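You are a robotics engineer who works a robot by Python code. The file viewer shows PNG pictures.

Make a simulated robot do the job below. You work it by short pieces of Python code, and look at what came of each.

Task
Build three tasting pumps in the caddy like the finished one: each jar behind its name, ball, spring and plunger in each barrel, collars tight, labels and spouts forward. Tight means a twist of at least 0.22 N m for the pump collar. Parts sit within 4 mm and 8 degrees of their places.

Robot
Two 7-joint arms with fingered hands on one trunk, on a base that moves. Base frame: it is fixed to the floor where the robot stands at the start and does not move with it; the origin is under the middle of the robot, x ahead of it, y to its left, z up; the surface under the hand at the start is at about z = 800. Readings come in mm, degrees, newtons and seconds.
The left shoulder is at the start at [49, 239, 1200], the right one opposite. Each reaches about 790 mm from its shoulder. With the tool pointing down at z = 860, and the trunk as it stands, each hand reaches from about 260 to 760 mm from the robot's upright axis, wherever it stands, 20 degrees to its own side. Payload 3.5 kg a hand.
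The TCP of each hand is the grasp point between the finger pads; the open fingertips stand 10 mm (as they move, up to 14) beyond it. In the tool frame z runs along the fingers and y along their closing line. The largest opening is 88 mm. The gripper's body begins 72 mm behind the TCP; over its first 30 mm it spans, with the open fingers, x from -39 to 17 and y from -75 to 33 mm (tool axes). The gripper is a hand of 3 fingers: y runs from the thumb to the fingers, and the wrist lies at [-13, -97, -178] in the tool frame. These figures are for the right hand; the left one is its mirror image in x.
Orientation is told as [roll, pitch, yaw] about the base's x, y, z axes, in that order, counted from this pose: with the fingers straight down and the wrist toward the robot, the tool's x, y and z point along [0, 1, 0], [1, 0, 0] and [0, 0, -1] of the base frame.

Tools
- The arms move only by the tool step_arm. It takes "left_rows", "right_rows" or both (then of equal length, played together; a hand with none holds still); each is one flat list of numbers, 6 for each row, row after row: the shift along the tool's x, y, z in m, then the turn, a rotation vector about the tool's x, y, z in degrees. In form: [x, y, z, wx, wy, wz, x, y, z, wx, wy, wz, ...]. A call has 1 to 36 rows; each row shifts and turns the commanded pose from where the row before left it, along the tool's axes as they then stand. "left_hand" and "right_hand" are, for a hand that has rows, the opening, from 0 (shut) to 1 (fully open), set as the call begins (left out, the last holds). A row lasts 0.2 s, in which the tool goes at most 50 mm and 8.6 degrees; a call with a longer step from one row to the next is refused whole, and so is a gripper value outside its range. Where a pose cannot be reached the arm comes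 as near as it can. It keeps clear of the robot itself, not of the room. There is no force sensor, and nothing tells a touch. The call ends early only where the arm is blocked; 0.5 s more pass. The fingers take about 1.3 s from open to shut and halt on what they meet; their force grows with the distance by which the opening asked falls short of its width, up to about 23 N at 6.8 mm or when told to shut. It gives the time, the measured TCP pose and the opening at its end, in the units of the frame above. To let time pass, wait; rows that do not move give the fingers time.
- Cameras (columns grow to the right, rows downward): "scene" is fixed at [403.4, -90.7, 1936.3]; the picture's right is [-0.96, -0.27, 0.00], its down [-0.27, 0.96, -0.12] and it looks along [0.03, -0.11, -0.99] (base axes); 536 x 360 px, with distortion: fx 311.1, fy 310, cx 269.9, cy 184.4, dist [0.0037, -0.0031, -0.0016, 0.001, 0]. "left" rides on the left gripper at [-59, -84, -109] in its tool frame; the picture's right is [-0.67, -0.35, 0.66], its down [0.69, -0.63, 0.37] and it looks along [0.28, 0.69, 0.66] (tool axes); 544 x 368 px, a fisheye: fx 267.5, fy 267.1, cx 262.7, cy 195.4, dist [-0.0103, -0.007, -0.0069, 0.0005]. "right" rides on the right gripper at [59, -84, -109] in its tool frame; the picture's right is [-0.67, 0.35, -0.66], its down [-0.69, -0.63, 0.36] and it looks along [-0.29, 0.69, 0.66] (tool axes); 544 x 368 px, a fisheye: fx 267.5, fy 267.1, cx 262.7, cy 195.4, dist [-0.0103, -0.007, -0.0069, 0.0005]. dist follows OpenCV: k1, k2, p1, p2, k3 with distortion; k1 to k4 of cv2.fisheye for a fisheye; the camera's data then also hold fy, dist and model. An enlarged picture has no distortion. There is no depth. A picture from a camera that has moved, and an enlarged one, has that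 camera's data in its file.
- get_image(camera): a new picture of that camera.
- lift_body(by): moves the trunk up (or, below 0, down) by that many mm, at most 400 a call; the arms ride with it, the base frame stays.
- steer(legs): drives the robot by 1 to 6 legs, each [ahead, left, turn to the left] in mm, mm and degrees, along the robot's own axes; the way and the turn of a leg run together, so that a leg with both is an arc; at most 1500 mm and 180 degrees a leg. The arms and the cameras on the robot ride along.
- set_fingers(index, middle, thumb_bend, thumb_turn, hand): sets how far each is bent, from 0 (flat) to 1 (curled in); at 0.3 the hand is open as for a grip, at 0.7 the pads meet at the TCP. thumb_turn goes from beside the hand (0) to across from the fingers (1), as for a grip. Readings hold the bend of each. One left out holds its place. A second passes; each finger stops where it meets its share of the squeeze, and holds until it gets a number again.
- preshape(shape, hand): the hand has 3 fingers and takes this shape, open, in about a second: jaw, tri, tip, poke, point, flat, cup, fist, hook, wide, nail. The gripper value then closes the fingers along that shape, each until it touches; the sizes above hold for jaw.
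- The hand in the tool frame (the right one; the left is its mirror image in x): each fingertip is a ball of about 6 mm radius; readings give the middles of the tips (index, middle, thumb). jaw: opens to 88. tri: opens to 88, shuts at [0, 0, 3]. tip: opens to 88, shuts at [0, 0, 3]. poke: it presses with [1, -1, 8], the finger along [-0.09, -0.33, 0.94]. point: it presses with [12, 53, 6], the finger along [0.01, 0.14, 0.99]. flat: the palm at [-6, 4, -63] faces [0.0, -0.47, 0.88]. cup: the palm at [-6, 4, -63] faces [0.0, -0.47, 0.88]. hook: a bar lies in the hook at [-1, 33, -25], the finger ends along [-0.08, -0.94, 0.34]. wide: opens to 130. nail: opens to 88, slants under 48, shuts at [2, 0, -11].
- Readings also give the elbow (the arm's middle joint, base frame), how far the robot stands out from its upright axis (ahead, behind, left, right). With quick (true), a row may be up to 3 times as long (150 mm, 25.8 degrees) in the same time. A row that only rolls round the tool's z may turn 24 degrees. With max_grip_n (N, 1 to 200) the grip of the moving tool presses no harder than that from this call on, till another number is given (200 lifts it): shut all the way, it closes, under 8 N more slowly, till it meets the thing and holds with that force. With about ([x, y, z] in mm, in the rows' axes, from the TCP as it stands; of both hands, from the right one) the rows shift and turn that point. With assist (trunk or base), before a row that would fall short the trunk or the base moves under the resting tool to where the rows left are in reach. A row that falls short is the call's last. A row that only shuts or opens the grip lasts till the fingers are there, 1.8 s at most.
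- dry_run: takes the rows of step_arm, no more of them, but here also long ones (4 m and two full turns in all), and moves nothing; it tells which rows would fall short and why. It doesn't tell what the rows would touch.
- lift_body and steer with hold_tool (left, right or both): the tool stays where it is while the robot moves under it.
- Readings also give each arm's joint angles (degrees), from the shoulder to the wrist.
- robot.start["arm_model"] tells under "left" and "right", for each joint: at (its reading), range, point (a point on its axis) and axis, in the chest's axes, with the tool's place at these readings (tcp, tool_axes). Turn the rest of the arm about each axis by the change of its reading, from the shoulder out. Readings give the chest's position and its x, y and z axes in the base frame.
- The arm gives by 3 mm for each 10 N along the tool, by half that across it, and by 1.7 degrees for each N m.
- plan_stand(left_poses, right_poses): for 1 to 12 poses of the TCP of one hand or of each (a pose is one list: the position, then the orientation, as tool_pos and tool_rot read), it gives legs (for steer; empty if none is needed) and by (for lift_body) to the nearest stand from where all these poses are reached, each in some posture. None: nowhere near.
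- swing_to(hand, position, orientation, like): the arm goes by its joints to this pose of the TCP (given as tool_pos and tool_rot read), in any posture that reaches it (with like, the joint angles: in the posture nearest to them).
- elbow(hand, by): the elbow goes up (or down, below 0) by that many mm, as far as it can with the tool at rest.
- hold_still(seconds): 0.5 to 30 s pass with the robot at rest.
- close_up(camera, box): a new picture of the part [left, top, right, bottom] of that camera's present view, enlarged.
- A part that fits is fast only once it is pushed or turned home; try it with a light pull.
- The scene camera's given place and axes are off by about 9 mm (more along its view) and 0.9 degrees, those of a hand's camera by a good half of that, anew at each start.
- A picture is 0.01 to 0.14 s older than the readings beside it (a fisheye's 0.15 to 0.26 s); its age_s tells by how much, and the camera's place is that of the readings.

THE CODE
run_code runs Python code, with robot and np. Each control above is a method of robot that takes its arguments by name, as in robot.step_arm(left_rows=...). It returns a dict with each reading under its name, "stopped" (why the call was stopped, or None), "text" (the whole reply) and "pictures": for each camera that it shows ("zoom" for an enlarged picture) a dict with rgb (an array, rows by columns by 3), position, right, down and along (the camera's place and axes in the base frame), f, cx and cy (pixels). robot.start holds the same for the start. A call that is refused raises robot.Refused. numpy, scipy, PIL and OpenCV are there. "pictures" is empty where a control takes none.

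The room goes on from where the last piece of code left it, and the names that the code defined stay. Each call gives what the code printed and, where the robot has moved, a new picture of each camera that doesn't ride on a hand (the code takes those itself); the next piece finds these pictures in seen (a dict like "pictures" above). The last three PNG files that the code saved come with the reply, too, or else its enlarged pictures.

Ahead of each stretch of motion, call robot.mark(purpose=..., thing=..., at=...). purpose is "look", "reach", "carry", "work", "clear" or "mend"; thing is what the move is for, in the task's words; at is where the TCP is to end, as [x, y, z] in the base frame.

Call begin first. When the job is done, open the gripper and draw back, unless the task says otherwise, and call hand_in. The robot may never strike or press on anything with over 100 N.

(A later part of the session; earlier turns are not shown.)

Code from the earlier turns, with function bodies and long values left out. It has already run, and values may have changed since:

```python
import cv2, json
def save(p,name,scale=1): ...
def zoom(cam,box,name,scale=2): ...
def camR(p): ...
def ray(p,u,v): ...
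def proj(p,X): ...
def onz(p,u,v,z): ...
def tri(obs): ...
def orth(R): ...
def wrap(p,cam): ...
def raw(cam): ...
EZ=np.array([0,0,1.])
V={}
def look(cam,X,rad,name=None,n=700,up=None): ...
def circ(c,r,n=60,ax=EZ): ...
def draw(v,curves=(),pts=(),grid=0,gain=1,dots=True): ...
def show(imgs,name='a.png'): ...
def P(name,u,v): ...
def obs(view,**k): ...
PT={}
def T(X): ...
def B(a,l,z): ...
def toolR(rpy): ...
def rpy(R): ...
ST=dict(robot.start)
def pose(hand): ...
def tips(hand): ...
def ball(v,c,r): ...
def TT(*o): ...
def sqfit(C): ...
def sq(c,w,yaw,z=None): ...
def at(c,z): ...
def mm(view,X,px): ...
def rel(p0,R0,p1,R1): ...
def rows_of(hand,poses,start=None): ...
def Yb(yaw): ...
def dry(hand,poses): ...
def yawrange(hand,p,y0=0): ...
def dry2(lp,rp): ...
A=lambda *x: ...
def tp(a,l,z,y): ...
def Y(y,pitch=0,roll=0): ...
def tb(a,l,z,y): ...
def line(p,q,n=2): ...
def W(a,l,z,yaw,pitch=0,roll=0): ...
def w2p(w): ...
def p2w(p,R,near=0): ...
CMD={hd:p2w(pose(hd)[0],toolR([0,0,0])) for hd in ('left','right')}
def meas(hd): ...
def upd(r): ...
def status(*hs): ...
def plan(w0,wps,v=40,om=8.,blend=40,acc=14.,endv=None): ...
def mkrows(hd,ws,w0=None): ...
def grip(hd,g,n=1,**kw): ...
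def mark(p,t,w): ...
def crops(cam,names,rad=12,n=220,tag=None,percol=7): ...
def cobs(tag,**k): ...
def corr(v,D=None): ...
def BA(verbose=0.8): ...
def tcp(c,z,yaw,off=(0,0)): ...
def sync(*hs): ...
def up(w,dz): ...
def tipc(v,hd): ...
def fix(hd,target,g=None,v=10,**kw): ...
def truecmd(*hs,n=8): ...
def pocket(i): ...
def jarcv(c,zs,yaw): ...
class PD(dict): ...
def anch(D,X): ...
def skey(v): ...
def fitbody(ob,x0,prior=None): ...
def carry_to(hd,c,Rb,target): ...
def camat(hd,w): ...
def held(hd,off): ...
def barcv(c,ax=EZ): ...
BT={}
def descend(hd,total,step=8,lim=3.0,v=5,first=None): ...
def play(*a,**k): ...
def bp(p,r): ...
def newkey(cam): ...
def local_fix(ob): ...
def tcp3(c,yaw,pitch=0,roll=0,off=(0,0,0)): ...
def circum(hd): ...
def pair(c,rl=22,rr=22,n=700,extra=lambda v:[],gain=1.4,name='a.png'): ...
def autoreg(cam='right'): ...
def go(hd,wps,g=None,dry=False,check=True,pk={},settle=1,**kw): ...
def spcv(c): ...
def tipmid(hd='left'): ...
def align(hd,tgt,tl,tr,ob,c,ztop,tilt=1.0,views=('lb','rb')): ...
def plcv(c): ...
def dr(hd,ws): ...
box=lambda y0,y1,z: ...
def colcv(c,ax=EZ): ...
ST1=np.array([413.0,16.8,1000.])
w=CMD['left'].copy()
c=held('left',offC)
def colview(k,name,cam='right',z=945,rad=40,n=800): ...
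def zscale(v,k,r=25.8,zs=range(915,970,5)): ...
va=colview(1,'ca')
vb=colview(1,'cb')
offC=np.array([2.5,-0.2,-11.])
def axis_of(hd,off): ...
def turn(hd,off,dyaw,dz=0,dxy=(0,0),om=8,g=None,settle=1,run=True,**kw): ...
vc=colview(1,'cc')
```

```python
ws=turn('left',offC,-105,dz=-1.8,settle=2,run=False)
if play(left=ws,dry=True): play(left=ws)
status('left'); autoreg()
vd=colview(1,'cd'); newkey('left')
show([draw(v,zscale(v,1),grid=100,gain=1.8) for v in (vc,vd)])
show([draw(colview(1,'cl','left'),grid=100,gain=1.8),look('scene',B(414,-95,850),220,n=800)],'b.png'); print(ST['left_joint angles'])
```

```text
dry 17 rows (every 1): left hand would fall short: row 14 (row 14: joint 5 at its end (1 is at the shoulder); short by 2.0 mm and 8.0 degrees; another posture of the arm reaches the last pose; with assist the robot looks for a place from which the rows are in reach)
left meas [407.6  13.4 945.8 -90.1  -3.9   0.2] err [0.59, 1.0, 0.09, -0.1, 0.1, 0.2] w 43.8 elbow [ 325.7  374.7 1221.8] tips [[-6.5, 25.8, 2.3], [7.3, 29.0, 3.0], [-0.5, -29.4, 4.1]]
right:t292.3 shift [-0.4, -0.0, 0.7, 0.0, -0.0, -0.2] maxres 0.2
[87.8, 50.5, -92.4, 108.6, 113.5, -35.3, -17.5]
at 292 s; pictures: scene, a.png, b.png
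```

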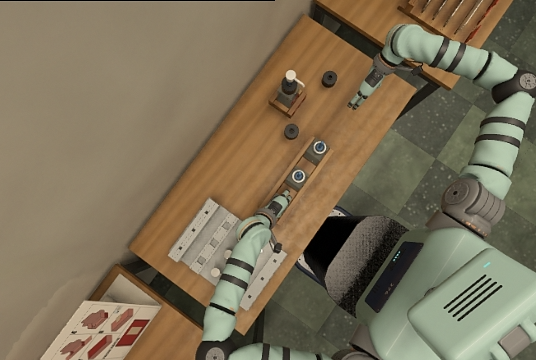

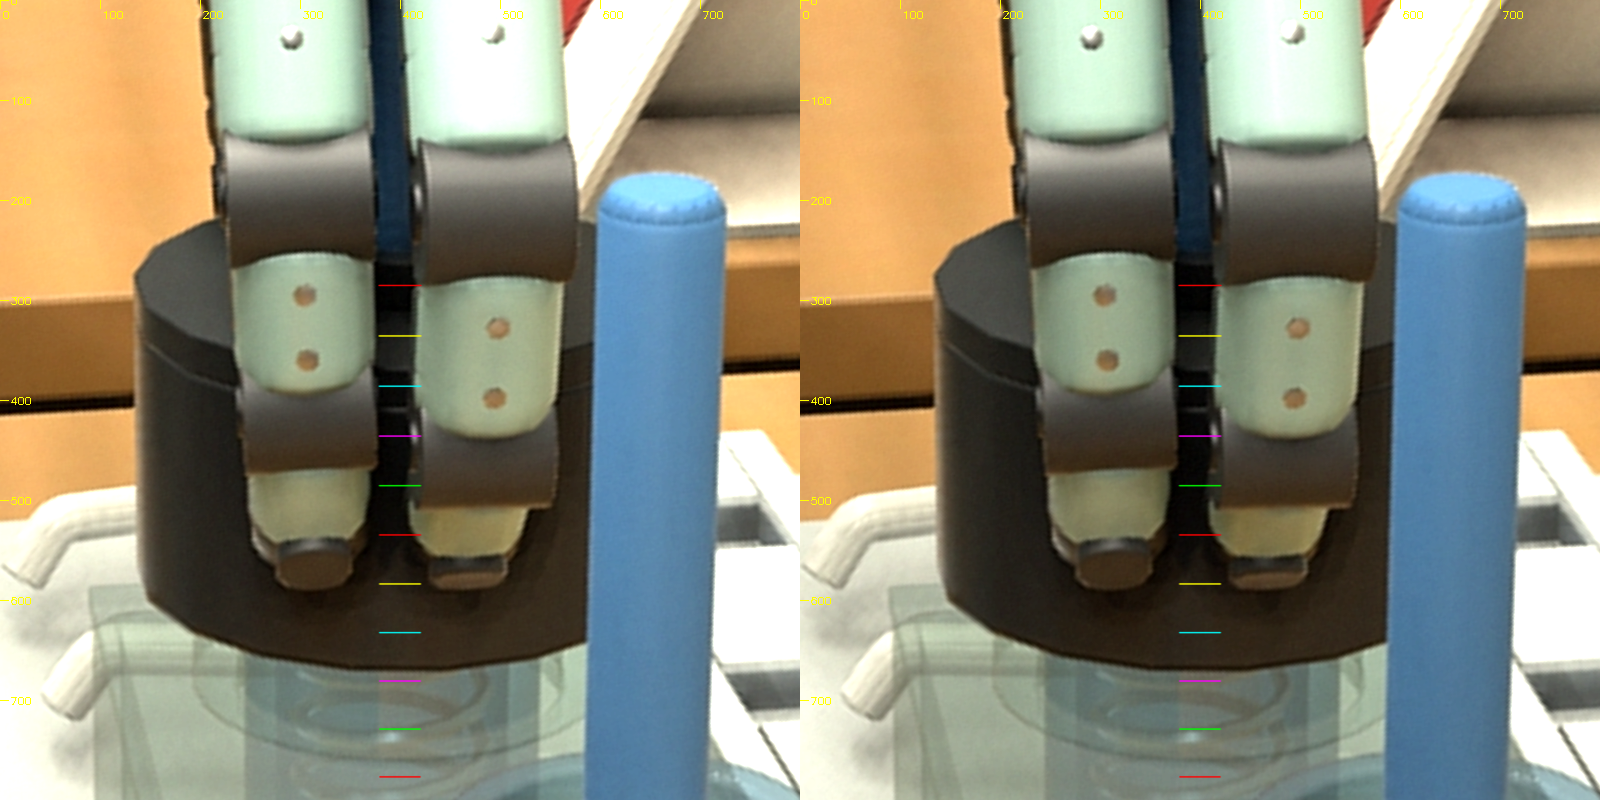

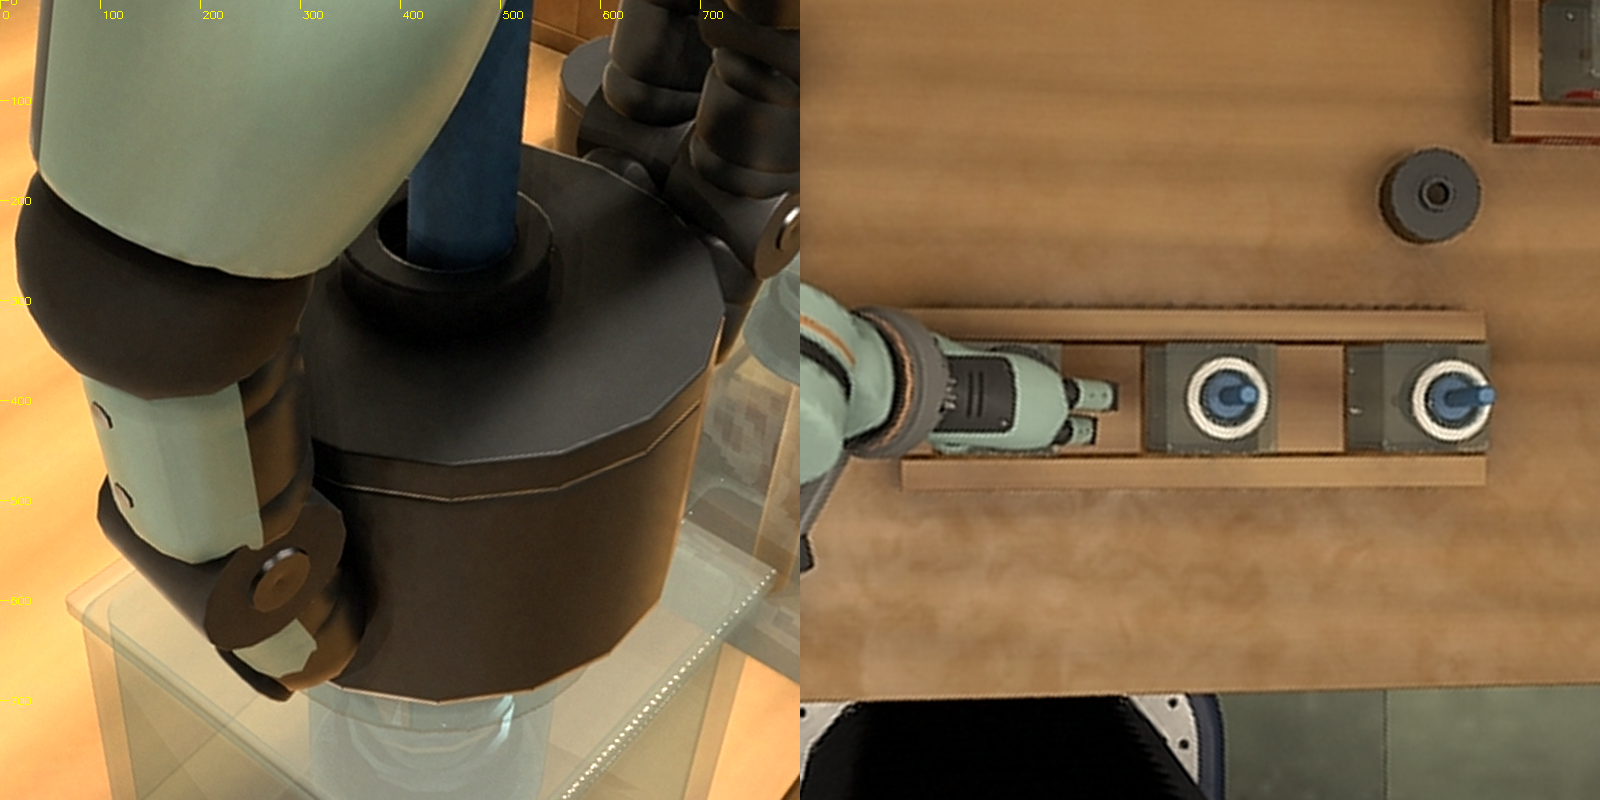

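```python
ws=turn('left',offC,-70,dz=-1.2,settle=2,run=False)
if play(left=ws,dry=True): play(left=ws)
status('left'); autoreg()
vd=colview(1,'cd'); newkey('left')
show([draw(v,zscale(v,1),grid=100,gain=1.8) for v in (vc,vd)])
show([draw(colview(1,'cl','left'),grid=100,gain=1.8),look('scene',B(414,-95,850),220,n=800)],'b.png'); print(ST['left_joint angles'])
```

```text
dry 12 rows (every 1): every row is in reach
left meas [ 409.8   16.5  946.5 -159.9   -4.1    0.1] err [2.13, 1.09, 1.99, 0.1, -0.1, 0.1] w 43.8 elbow [ 356.3  278.1 1171.4] tips [[-6.5, 25.8, 2.3], [7.3, 29.0, 3.0], [-0.5, -29.4, 4.1]]
right:t294.8 shift [-0.7, 0.4, 0.4, 0.0, -0.0, -0.2] maxres 0.2
[84.0, 29.0, -78.9, 73.9, 159.8, -106.7, -69.0]
at 295 s; pictures: scene, a.png, b.png
```

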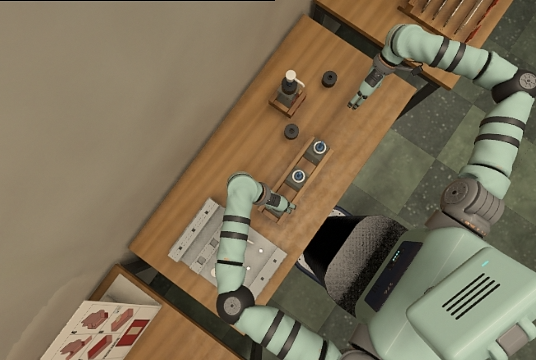

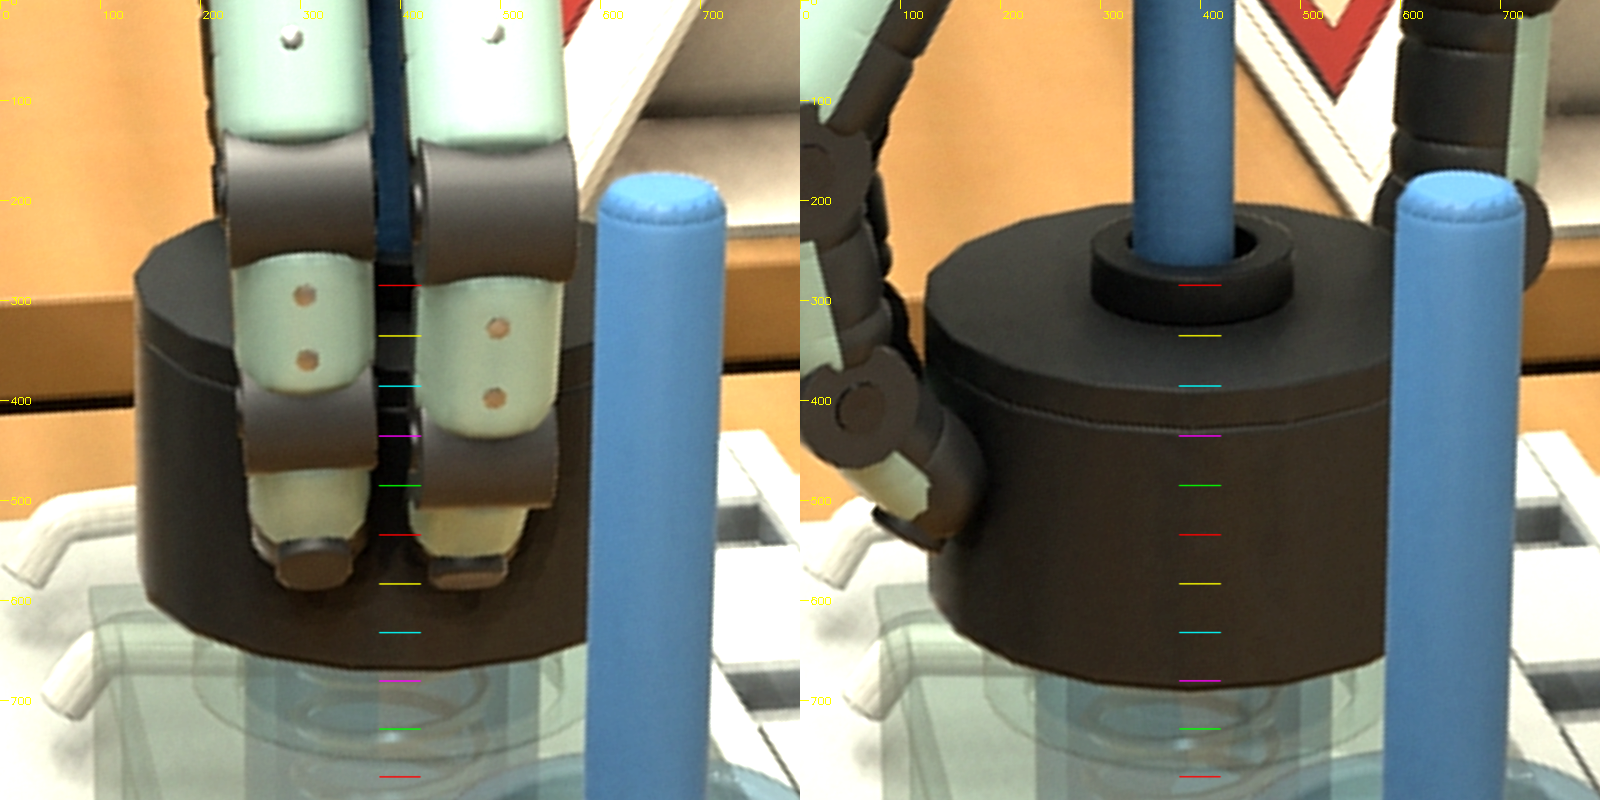

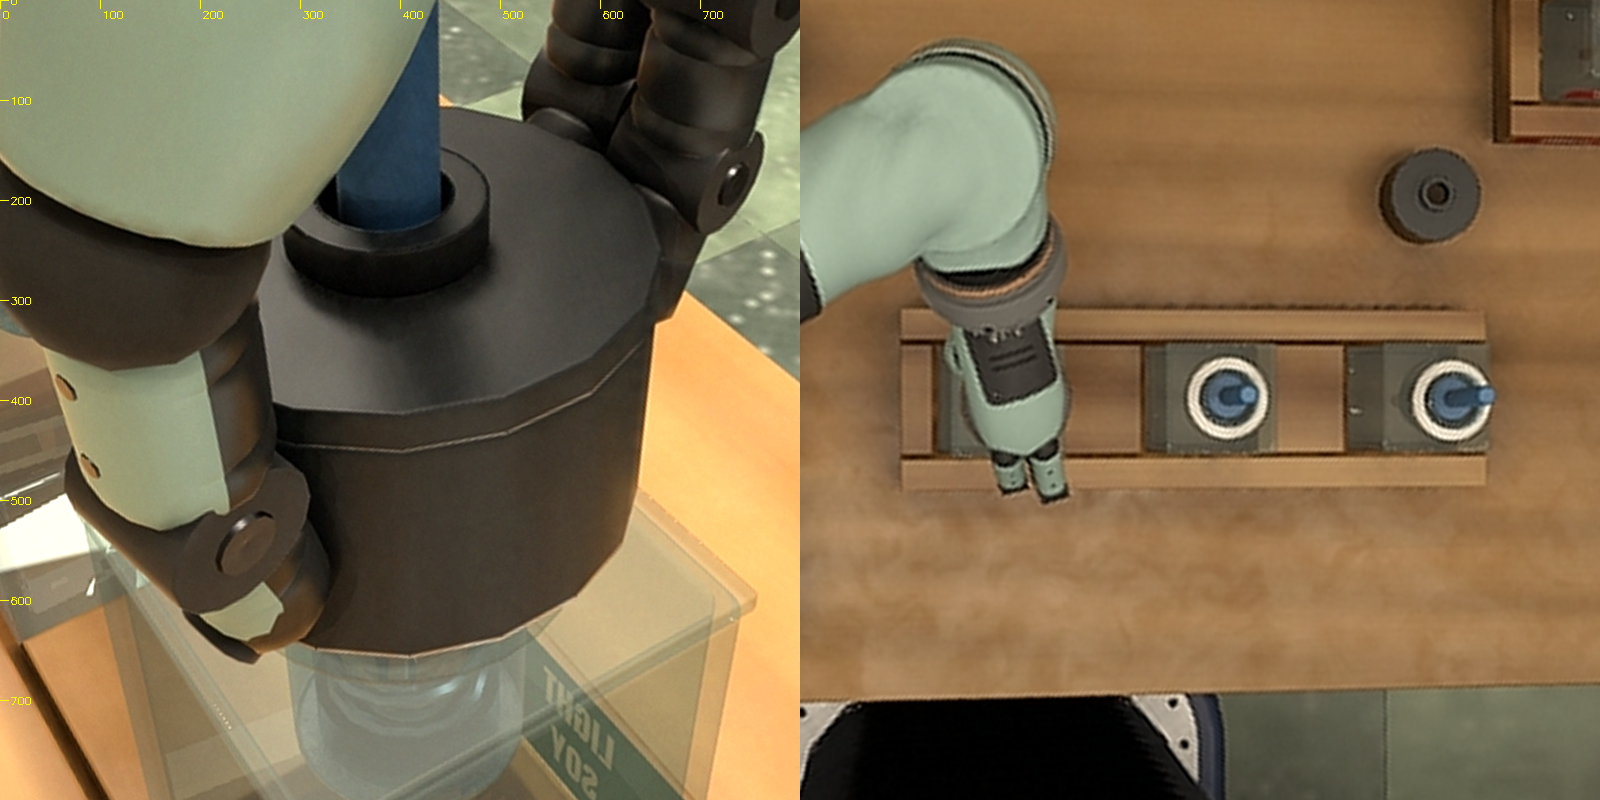

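```python
def back(hd,off,c1,yaw1,pitch1=0,g=0.8,om=8,wait=2):
    w0=CMD[hd].copy(); c0=axis_of(hd,off); dy=yaw1-w0[3]; n=int(np.ceil(abs(dy)/om))+1
    inc=np.ones(n); inc[0]=inc[-1]=0.5; s=np.cumsum(inc)/inc.sum()
    ws=[w0]*wait+[tcp3(c0+(np.array(c1)-c0)*t,w0[3]+dy*t,w0[4]+(pitch1-w0[4])*t,w0[5]*(1-t),off) for t in s]; ws+=[ws[-1]]
    if play(**{hd:ws},dry=True): return play(**{hd:ws,hd[0]+'h':g})
offC=np.array([2.0,-0.2,-10.])
back('left',offC,(410.3,14.2,955.5),22)
status('left'); autoreg(); newkey('left')
ve=colview(1,'ce')
show([draw(ve,zscale(ve,1),grid=100,gain=1.8),draw(colview(1,'cl','left'),tipc(V['cl'],'left'),grid=100,gain=1.8)])
```

```text
dry 27 rows (every 1): every row is in reach
left meas [413.   12.2 944.4  22.   -0.1   0. ] err [1.77, -0.17, -1.1, 0.0, -0.1, 0.0] w 70.7 elbow [ 360.2  260.4 1208.8] tips [[-8.3, 40.7, 2.5], [7.4, 40.8, 2.2], [-0.1, -41.6, 3.2]]
right:t301.4 shift [-0.7, 0.1, 0.5, 0.0, -0.0, -0.2] maxres 0.3
at 301 s; pictures: scene, a.png
```

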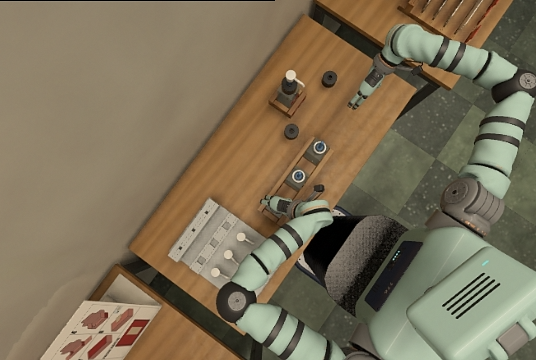

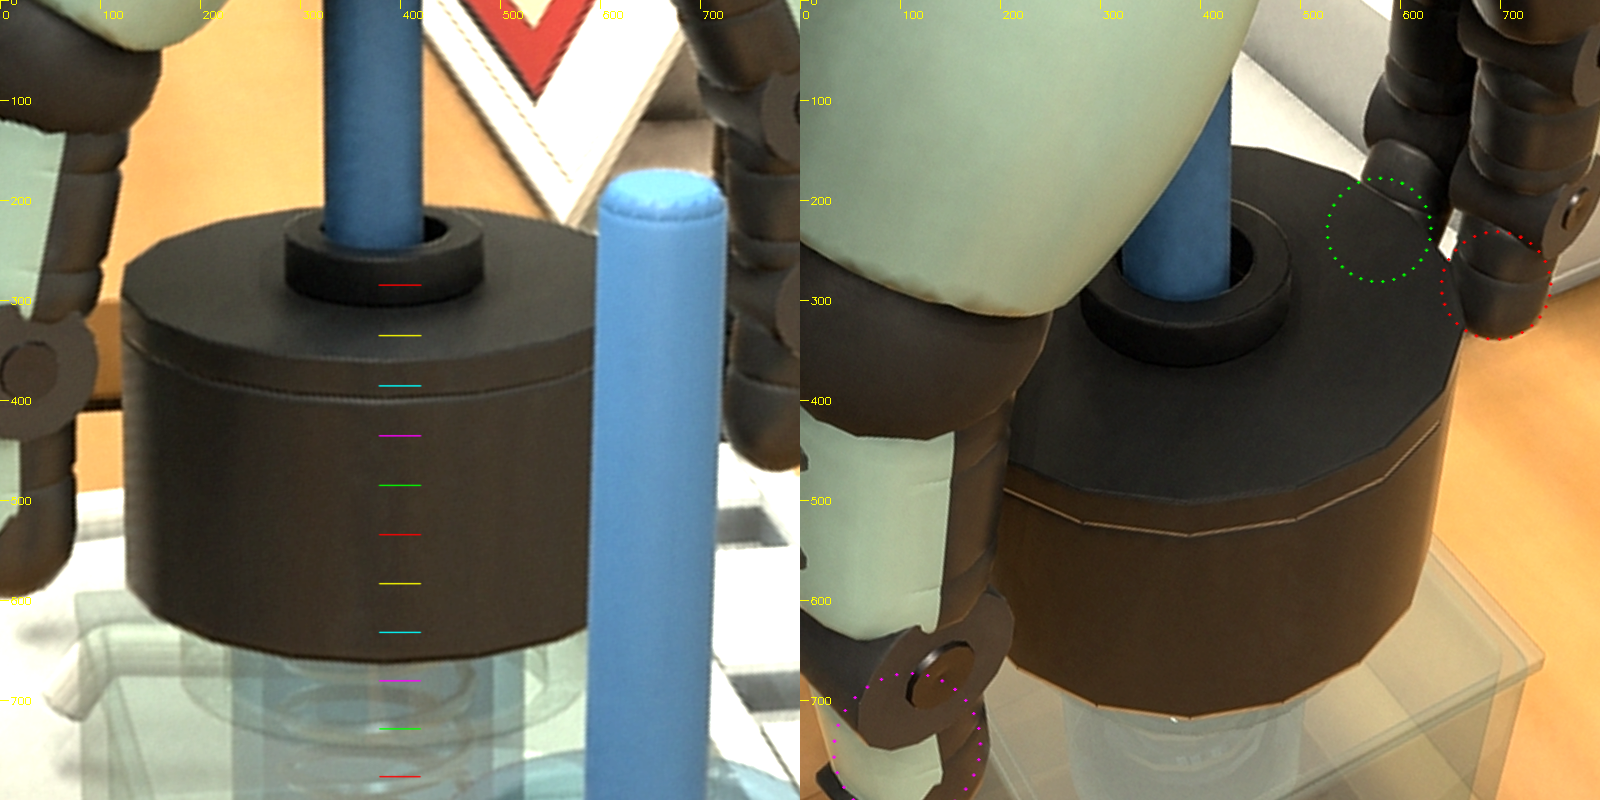

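```python
BT[4]=np.array([613.5,-325,947.5]) if isinstance(BT,dict) else None
vf=colview(4,'cf',z=935,rad=45); vf2=colview(4,'cf2','left',z=935,rad=45)
show([draw(vf,zscale(vf,4)+[circ(B(613.5,-325,953),25.8),circ(B(613.5,-325,914.5),20.5)],grid=100,gain=1.6),draw(vf2,zscale(vf2,4),grid=100,gain=1.6)])
vg=colview(1,'cg',z=935,rad=45)
show([draw(vg,zscale(vg,1)+[circ(B(412.8,17.3,957.3),25.8),circ(B(412.8,17.3,914.5),20.5)],grid=100,gain=1.6)],'b.png')
```

```text
at 301 s; pictures: a.png, b.png
```

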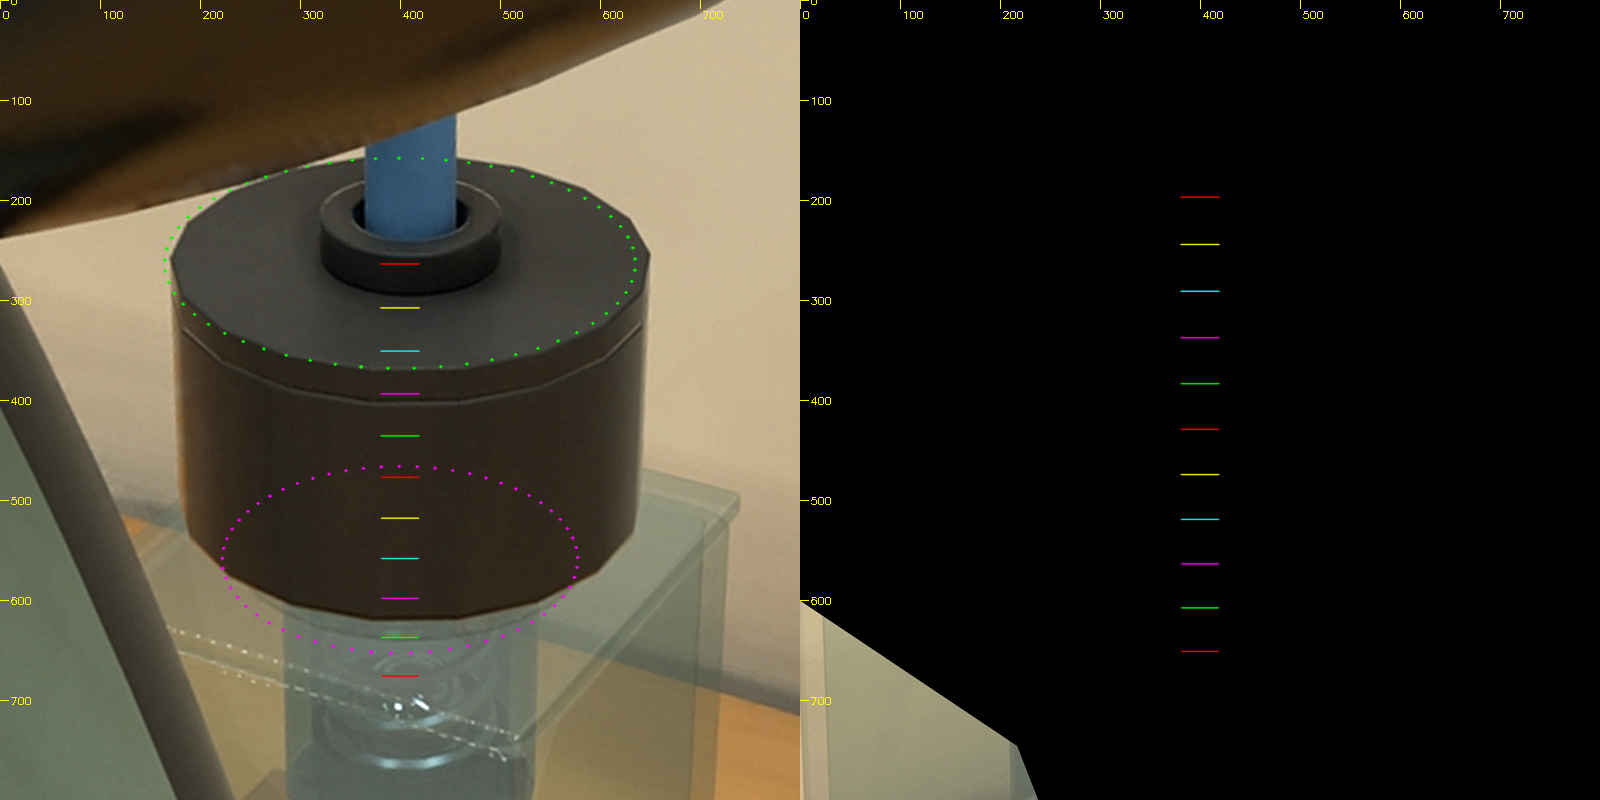

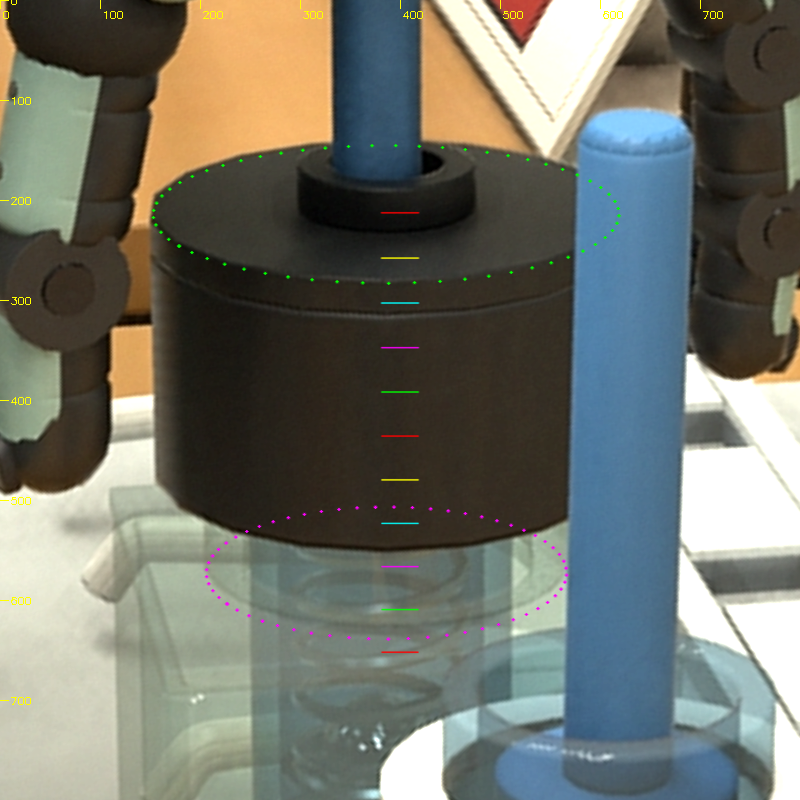

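```python
grip('left',42.5/88,n=3); status('left'); newkey('left'); v0=colview(1,'cl0','left')
ws=turn('left',offC,-182,dz=-1.8,settle=2,run=False)
if play(left=ws,dry=True): play(left=ws)
status('left'); autoreg(); newkey('left')
vd=colview(1,'cd')
show([draw(v,zscale(v,1),grid=100,gain=1.8) for v in (ve,vd)])
show([draw(v0,grid=100,gain=1.8),draw(colview(1,'cl','left'),grid=100,gain=1.8)],'b.png'); print(ST['left_joint angles'])
```

```text
left meas [413.3  12.7 944.7  21.9  -0.2  -0. ] err [2.04, 0.25, -0.8, -0.1, -0.2, -0.0] w 42.0 elbow [ 360.2  260.4 1208.8] tips [[-7.6, 24.7, 4.2], [7.2, 28.4, 4.0], [0.0, -29.0, 4.4]]
dry 26 rows (every 1): every row is in reach
left meas [ 409.8   16.   942.7 -160.1    0.     0.1] err [0.39, -0.04, -1.0, -0.1, 0.0, 0.1] w 43.0 elbow [ 350.8  281.  1162.5] tips [[-7.6, 24.7, 4.2], [7.2, 28.4, 4.0], [-1.0, -30.6, 2.9]]
right:t308.7 shift [-0.4, 0.1, 0.4, 0.0, -0.0, -0.2] maxres 0.2
[82.5, 29.2, -76.2, 76.9, 153.6, -106.2, -66.1]
at 309 s; pictures: scene, a.png, b.png
```

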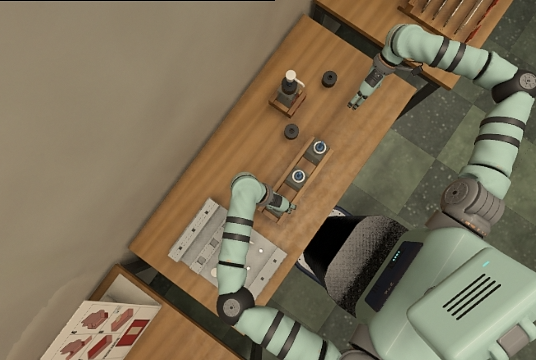

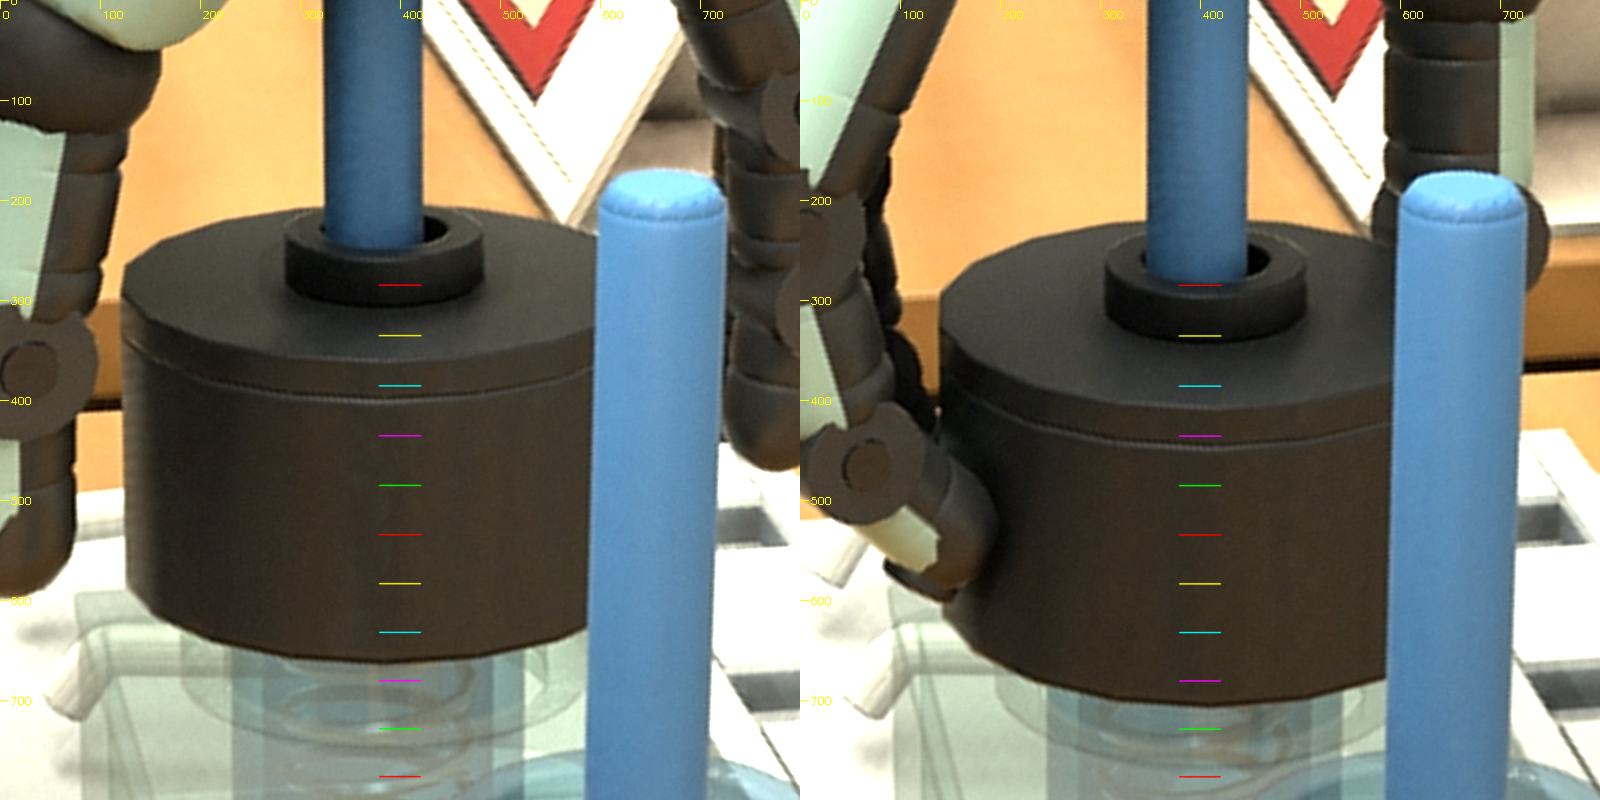

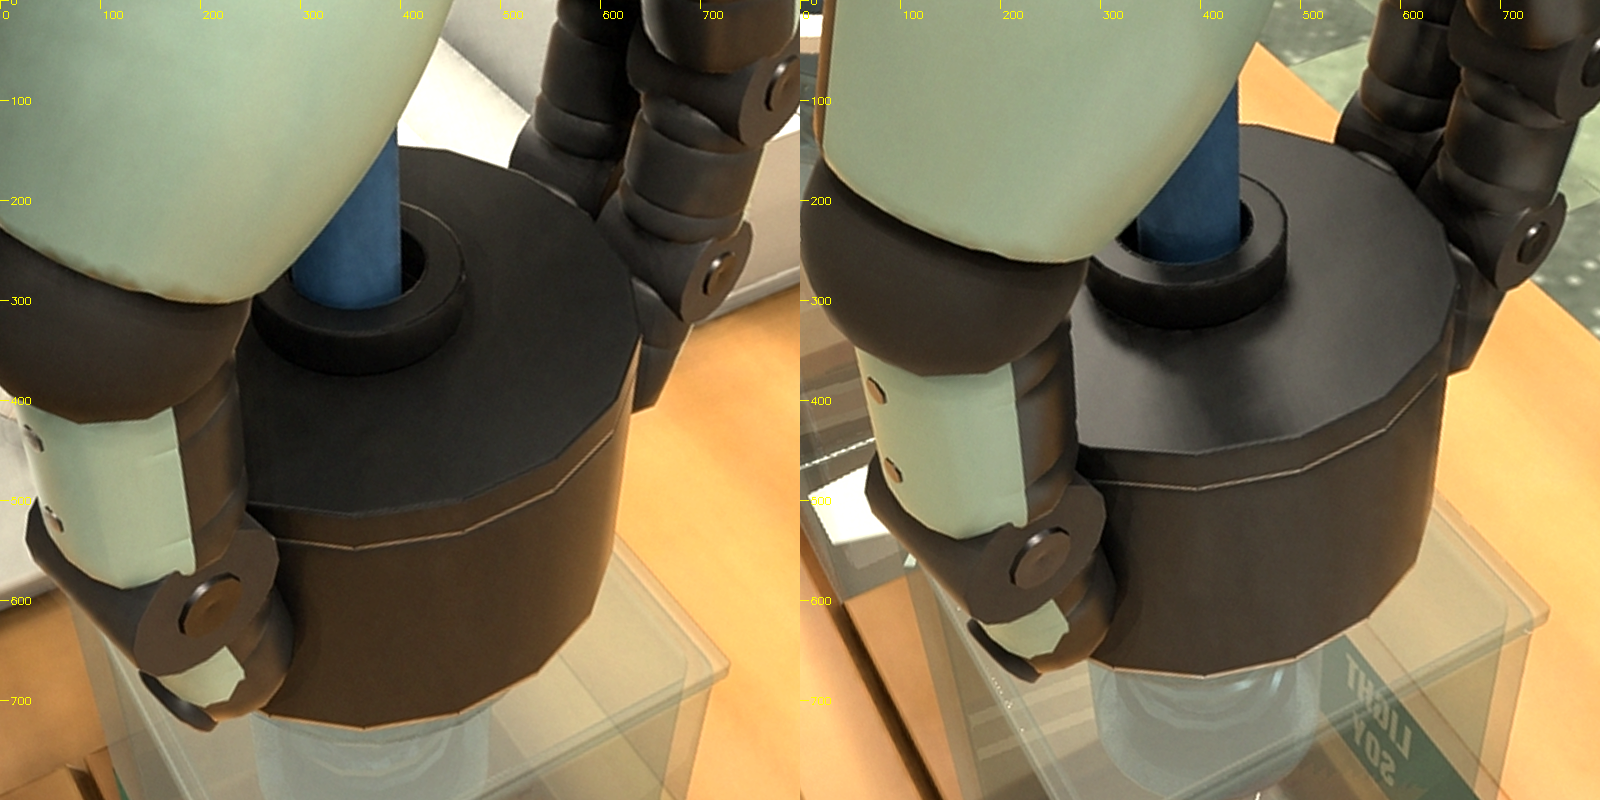

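```python
a=look('left',B(414,17,870),110,n=800); b=look('scene',B(414,17,850),90,n=800)
show([draw(a,[circ(B(412.8,17.3,915.7),20.5)],gain=1.3),draw(b,[circ(B(412.8,17.3,915.7),20.5),np.array([PT['cFL'],PT['cFR'],PT['cBR'],PT['cBL'],PT['cFL']])],gain=1.3)])
```

```text
at 309 s; pictures: a.png
```

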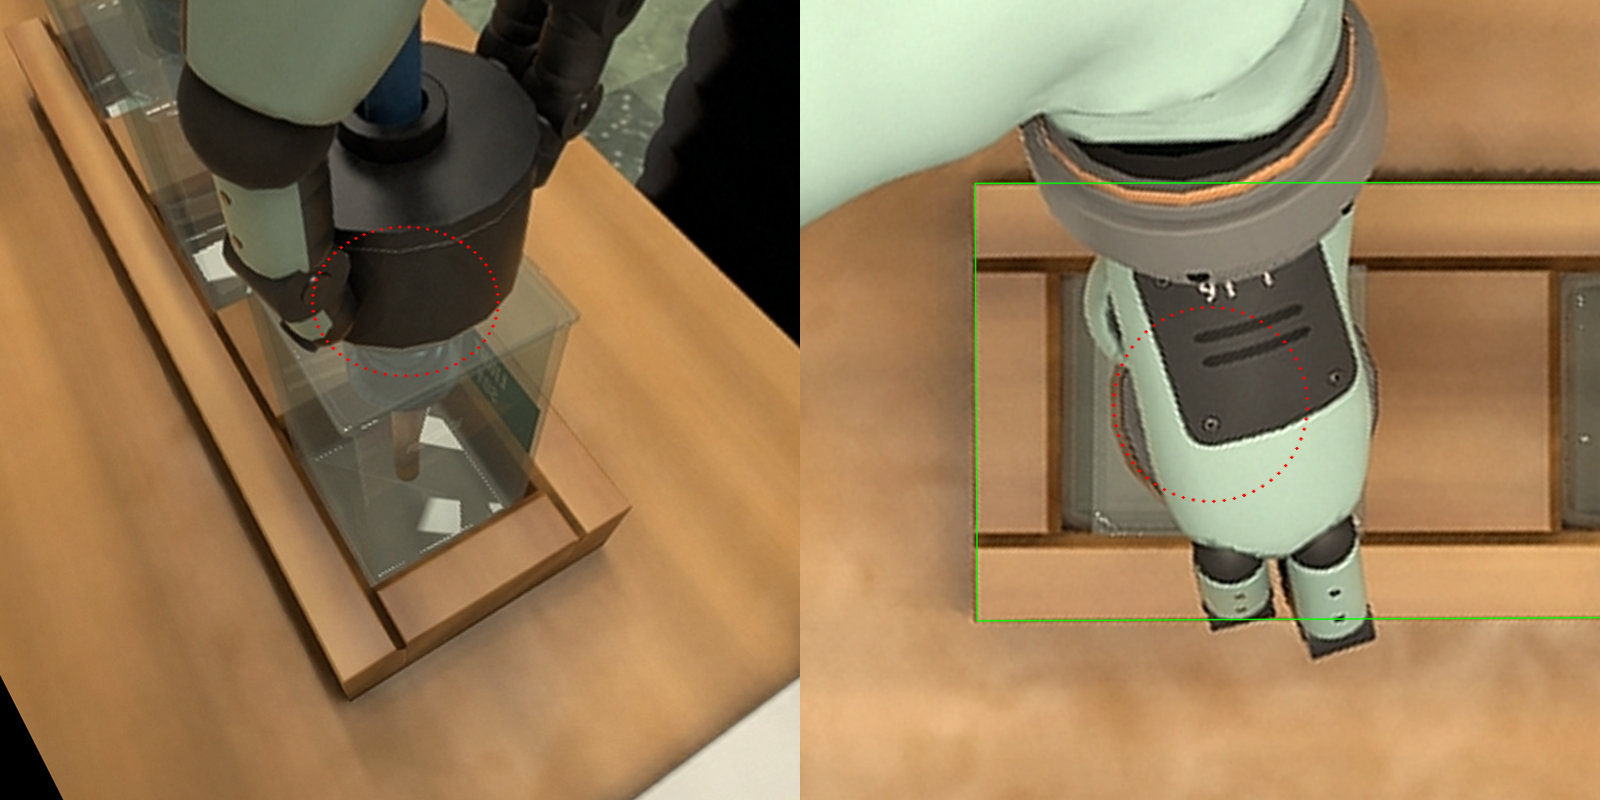

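```python
offC=np.array([4.8,-1.5,-10.])
back('left',offC,(410.3,16.3,954.5),22)
status('left'); autoreg(); newkey('left')
ve2=colview(1,'ce')
grip('left',42.5/88,n=3); newkey('left'); v0=colview(1,'cl0','left'); ve3=colview(1,'ce3')
ws=turn('left',offC,-182,dz=-1.6,settle=2,run=False)
if play(left=ws,dry=True): play(left=ws)
status('left'); autoreg(); newkey('left')
vd=colview(1,'cd')
show([cv2.resize(draw(v,zscale(v,1),grid=100,gain=1.8),(640,640)) for v in (ve2,ve3,vd)])
show([draw(v0,grid=100,gain=1.8),draw(colview(1,'cl','left'),grid=100,gain=1.8)],'b.png'); print(ST['left_joint angles'])
```

```text
dry 27 rows (every 1): every row is in reach
left meas [415.1  12.8 942.8  21.8   0.1  -0.2] err [1.65, 0.41, -1.7, -0.2, 0.1, -0.2] w 69.1 elbow [ 356.7  262.7 1211.4] tips [[-6.7, 41.1, 2.9], [6.5, 41.6, 3.5], [-0.7, -41.6, 1.9]]
right:t315.4 shift [-0.7, 0.1, 0.4, 0.0, -0.0, -0.1] maxres 0.2
dry 26 rows (every 1): every row is in reach
left meas [ 407.1   22.   942.8 -159.9    0.2    0.4] err [-0.1, 1.72, -0.1, 0.1, 0.2, 0.4] w 43.1 elbow [ 353.   287.3 1170. ] tips [[-7.1, 26.5, 4.5], [6.9, 29.1, 2.6], [-0.8, -29.4, 2.7]]
right:t322.6 shift [-0.6, 0.0, 0.5, -0.0, -0.0, -0.1] maxres 0.1
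[83.7, 31.0, -79.0, 79.0, 153.8, -102.8, -68.2]
at 323 s; pictures: scene, a.png, b.png
```

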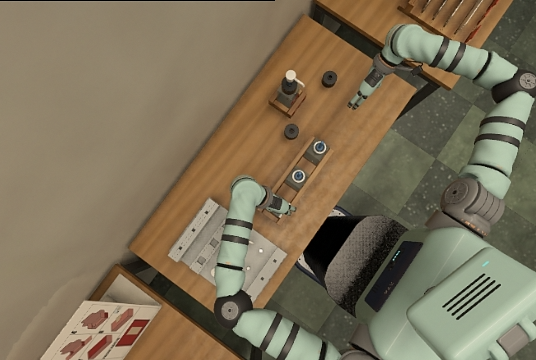

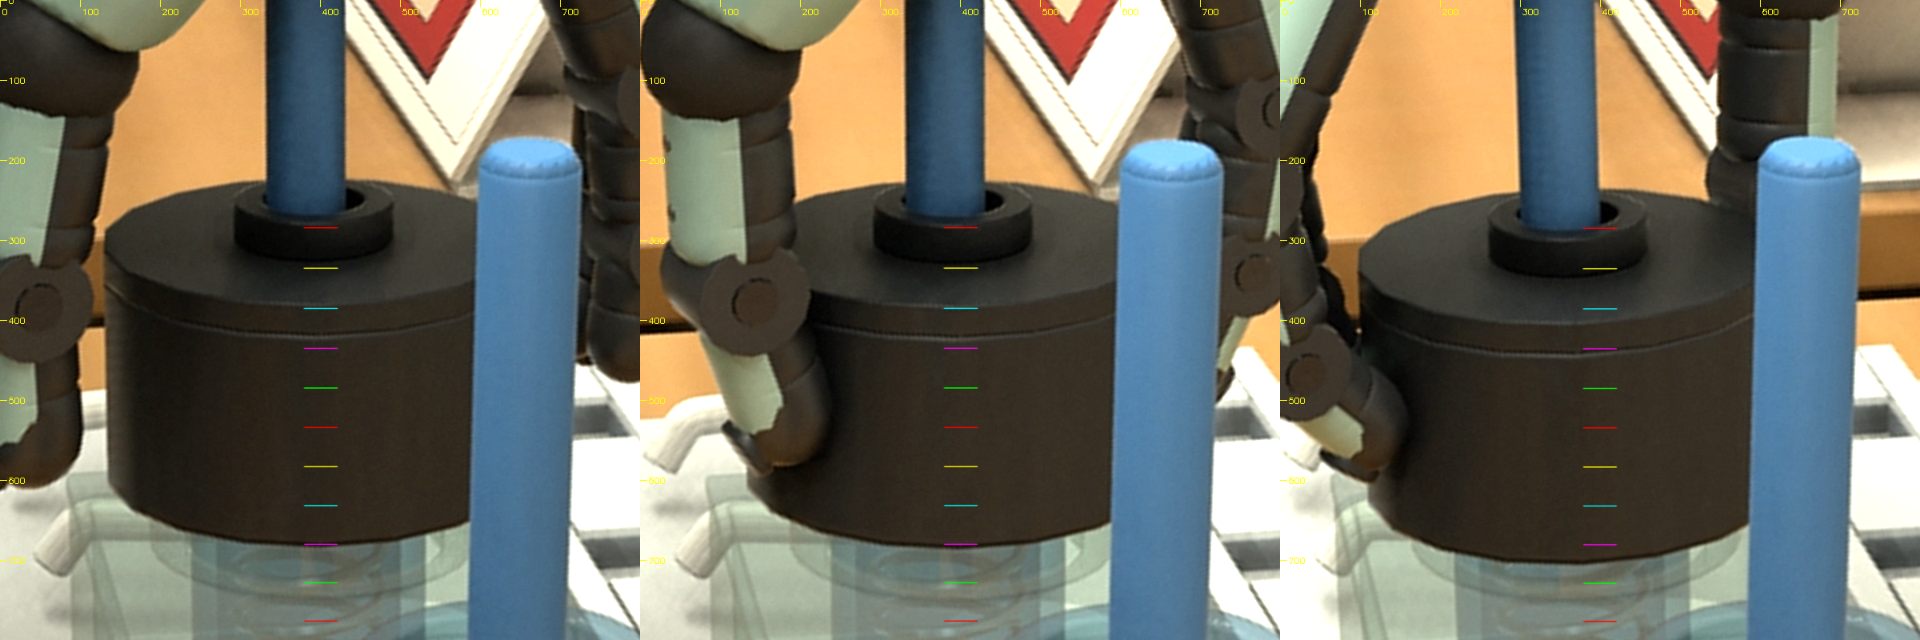

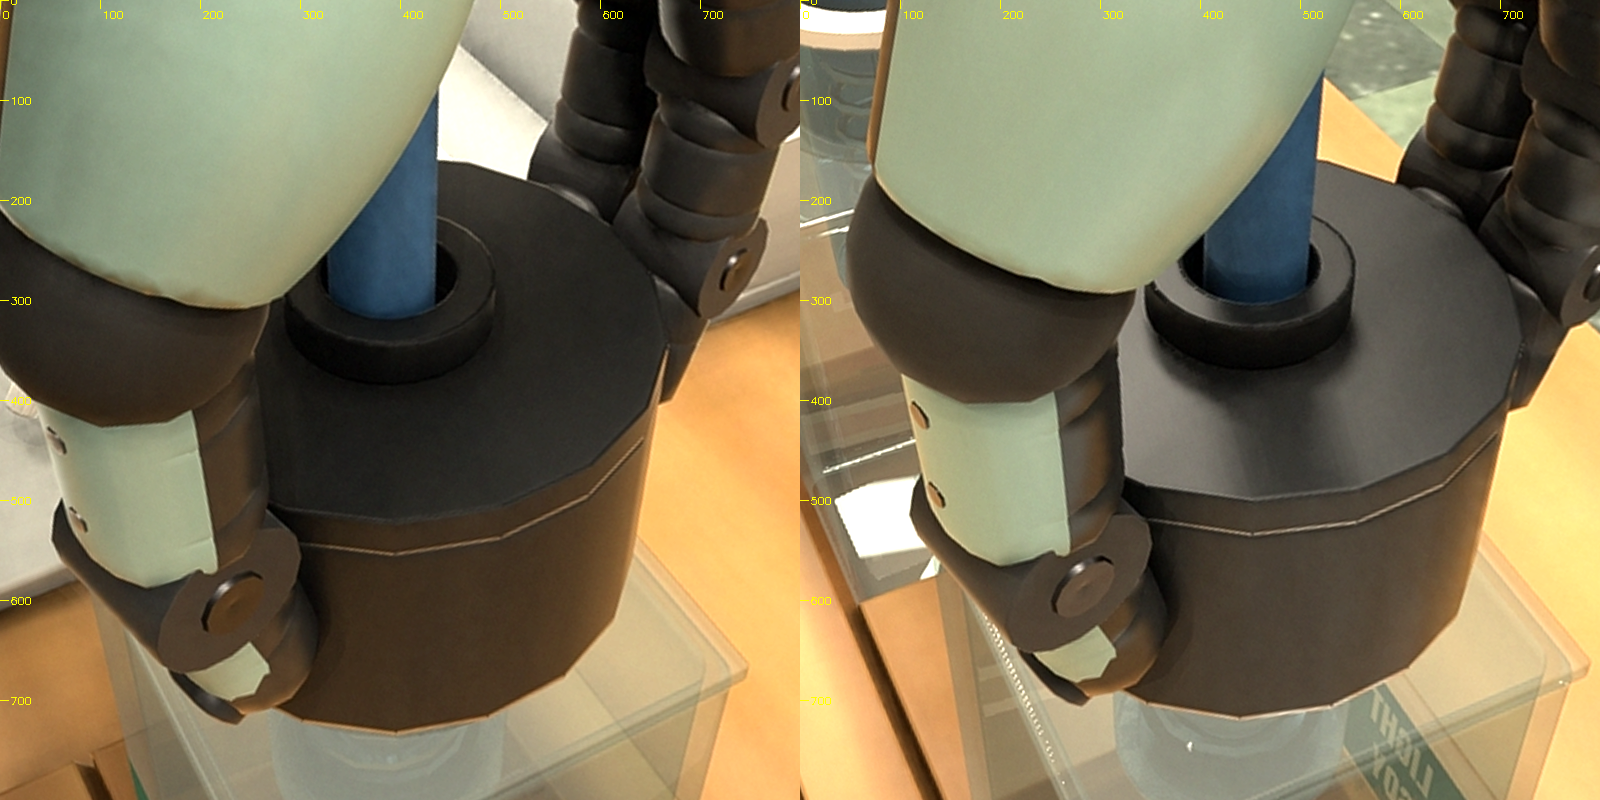

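```python
offC=np.array([4.5,-0.5,-10.])
back('left',offC,(410.6,16.0,953.0),-48)
autoreg(); newkey('left'); ve2=colview(1,'ce')
grip('left',42.5/88,n=3); newkey('left'); status('left')
def inhand(hd,off,name,rad=36,n=800):
    p,R=pose(hd); return look(hd,p+R@(np.array(off,float)+[0,0,12]),rad,name,n=n,up=-R[:,2])
v0=inhand('left',offC,'i0'); ve3=colview(1,'ce3')
turn('left',offC,-35,dz=-0.3,om=6,settle=2)
status('left'); autoreg(); newkey('left')
vd=colview(1,'cd')
show([cv2.resize(draw(v,zscale(v,1),grid=100,gain=1.8),(640,640)) for v in (ve2,ve3,vd)])
show([draw(v0,grid=100,gain=1.8),draw(inhand('left',offC,'i1'),grid=100,gain=1.8)],'b.png')
```

```text
dry 18 rows (every 1): every row is in reach
right:t327.4 shift [-0.2, 0.0, 0.6, 0.1, -0.0, -0.1] maxres 0.1
left meas [409.7  14.  941.1 -48.2   0.2  -0.3] err [2.1, 1.39, -1.9, -0.2, 0.2, -0.3] w 43.1 elbow [ 326.9  371.  1200.8] tips [[-6.9, 27.9, 2.0], [7.3, 28.9, 3.0], [-0.8, -29.5, 2.1]]
left meas [408.5  15.9 939.8 -83.2   0.1   0. ] err [2.26, 0.94, -2.9, -0.2, 0.1, 0.0] w 44.5 elbow [ 326.5  373.2 1220. ] tips [[-6.8, 27.6, 4.3], [7.3, 29.5, 4.2], [-1.2, -28.8, 3.0]]
right:t330.9 shift [-0.3, -0.1, 0.6, 0.0, -0.0, -0.2] maxres 0.2
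at 331 s; pictures: scene, a.png, b.png
```

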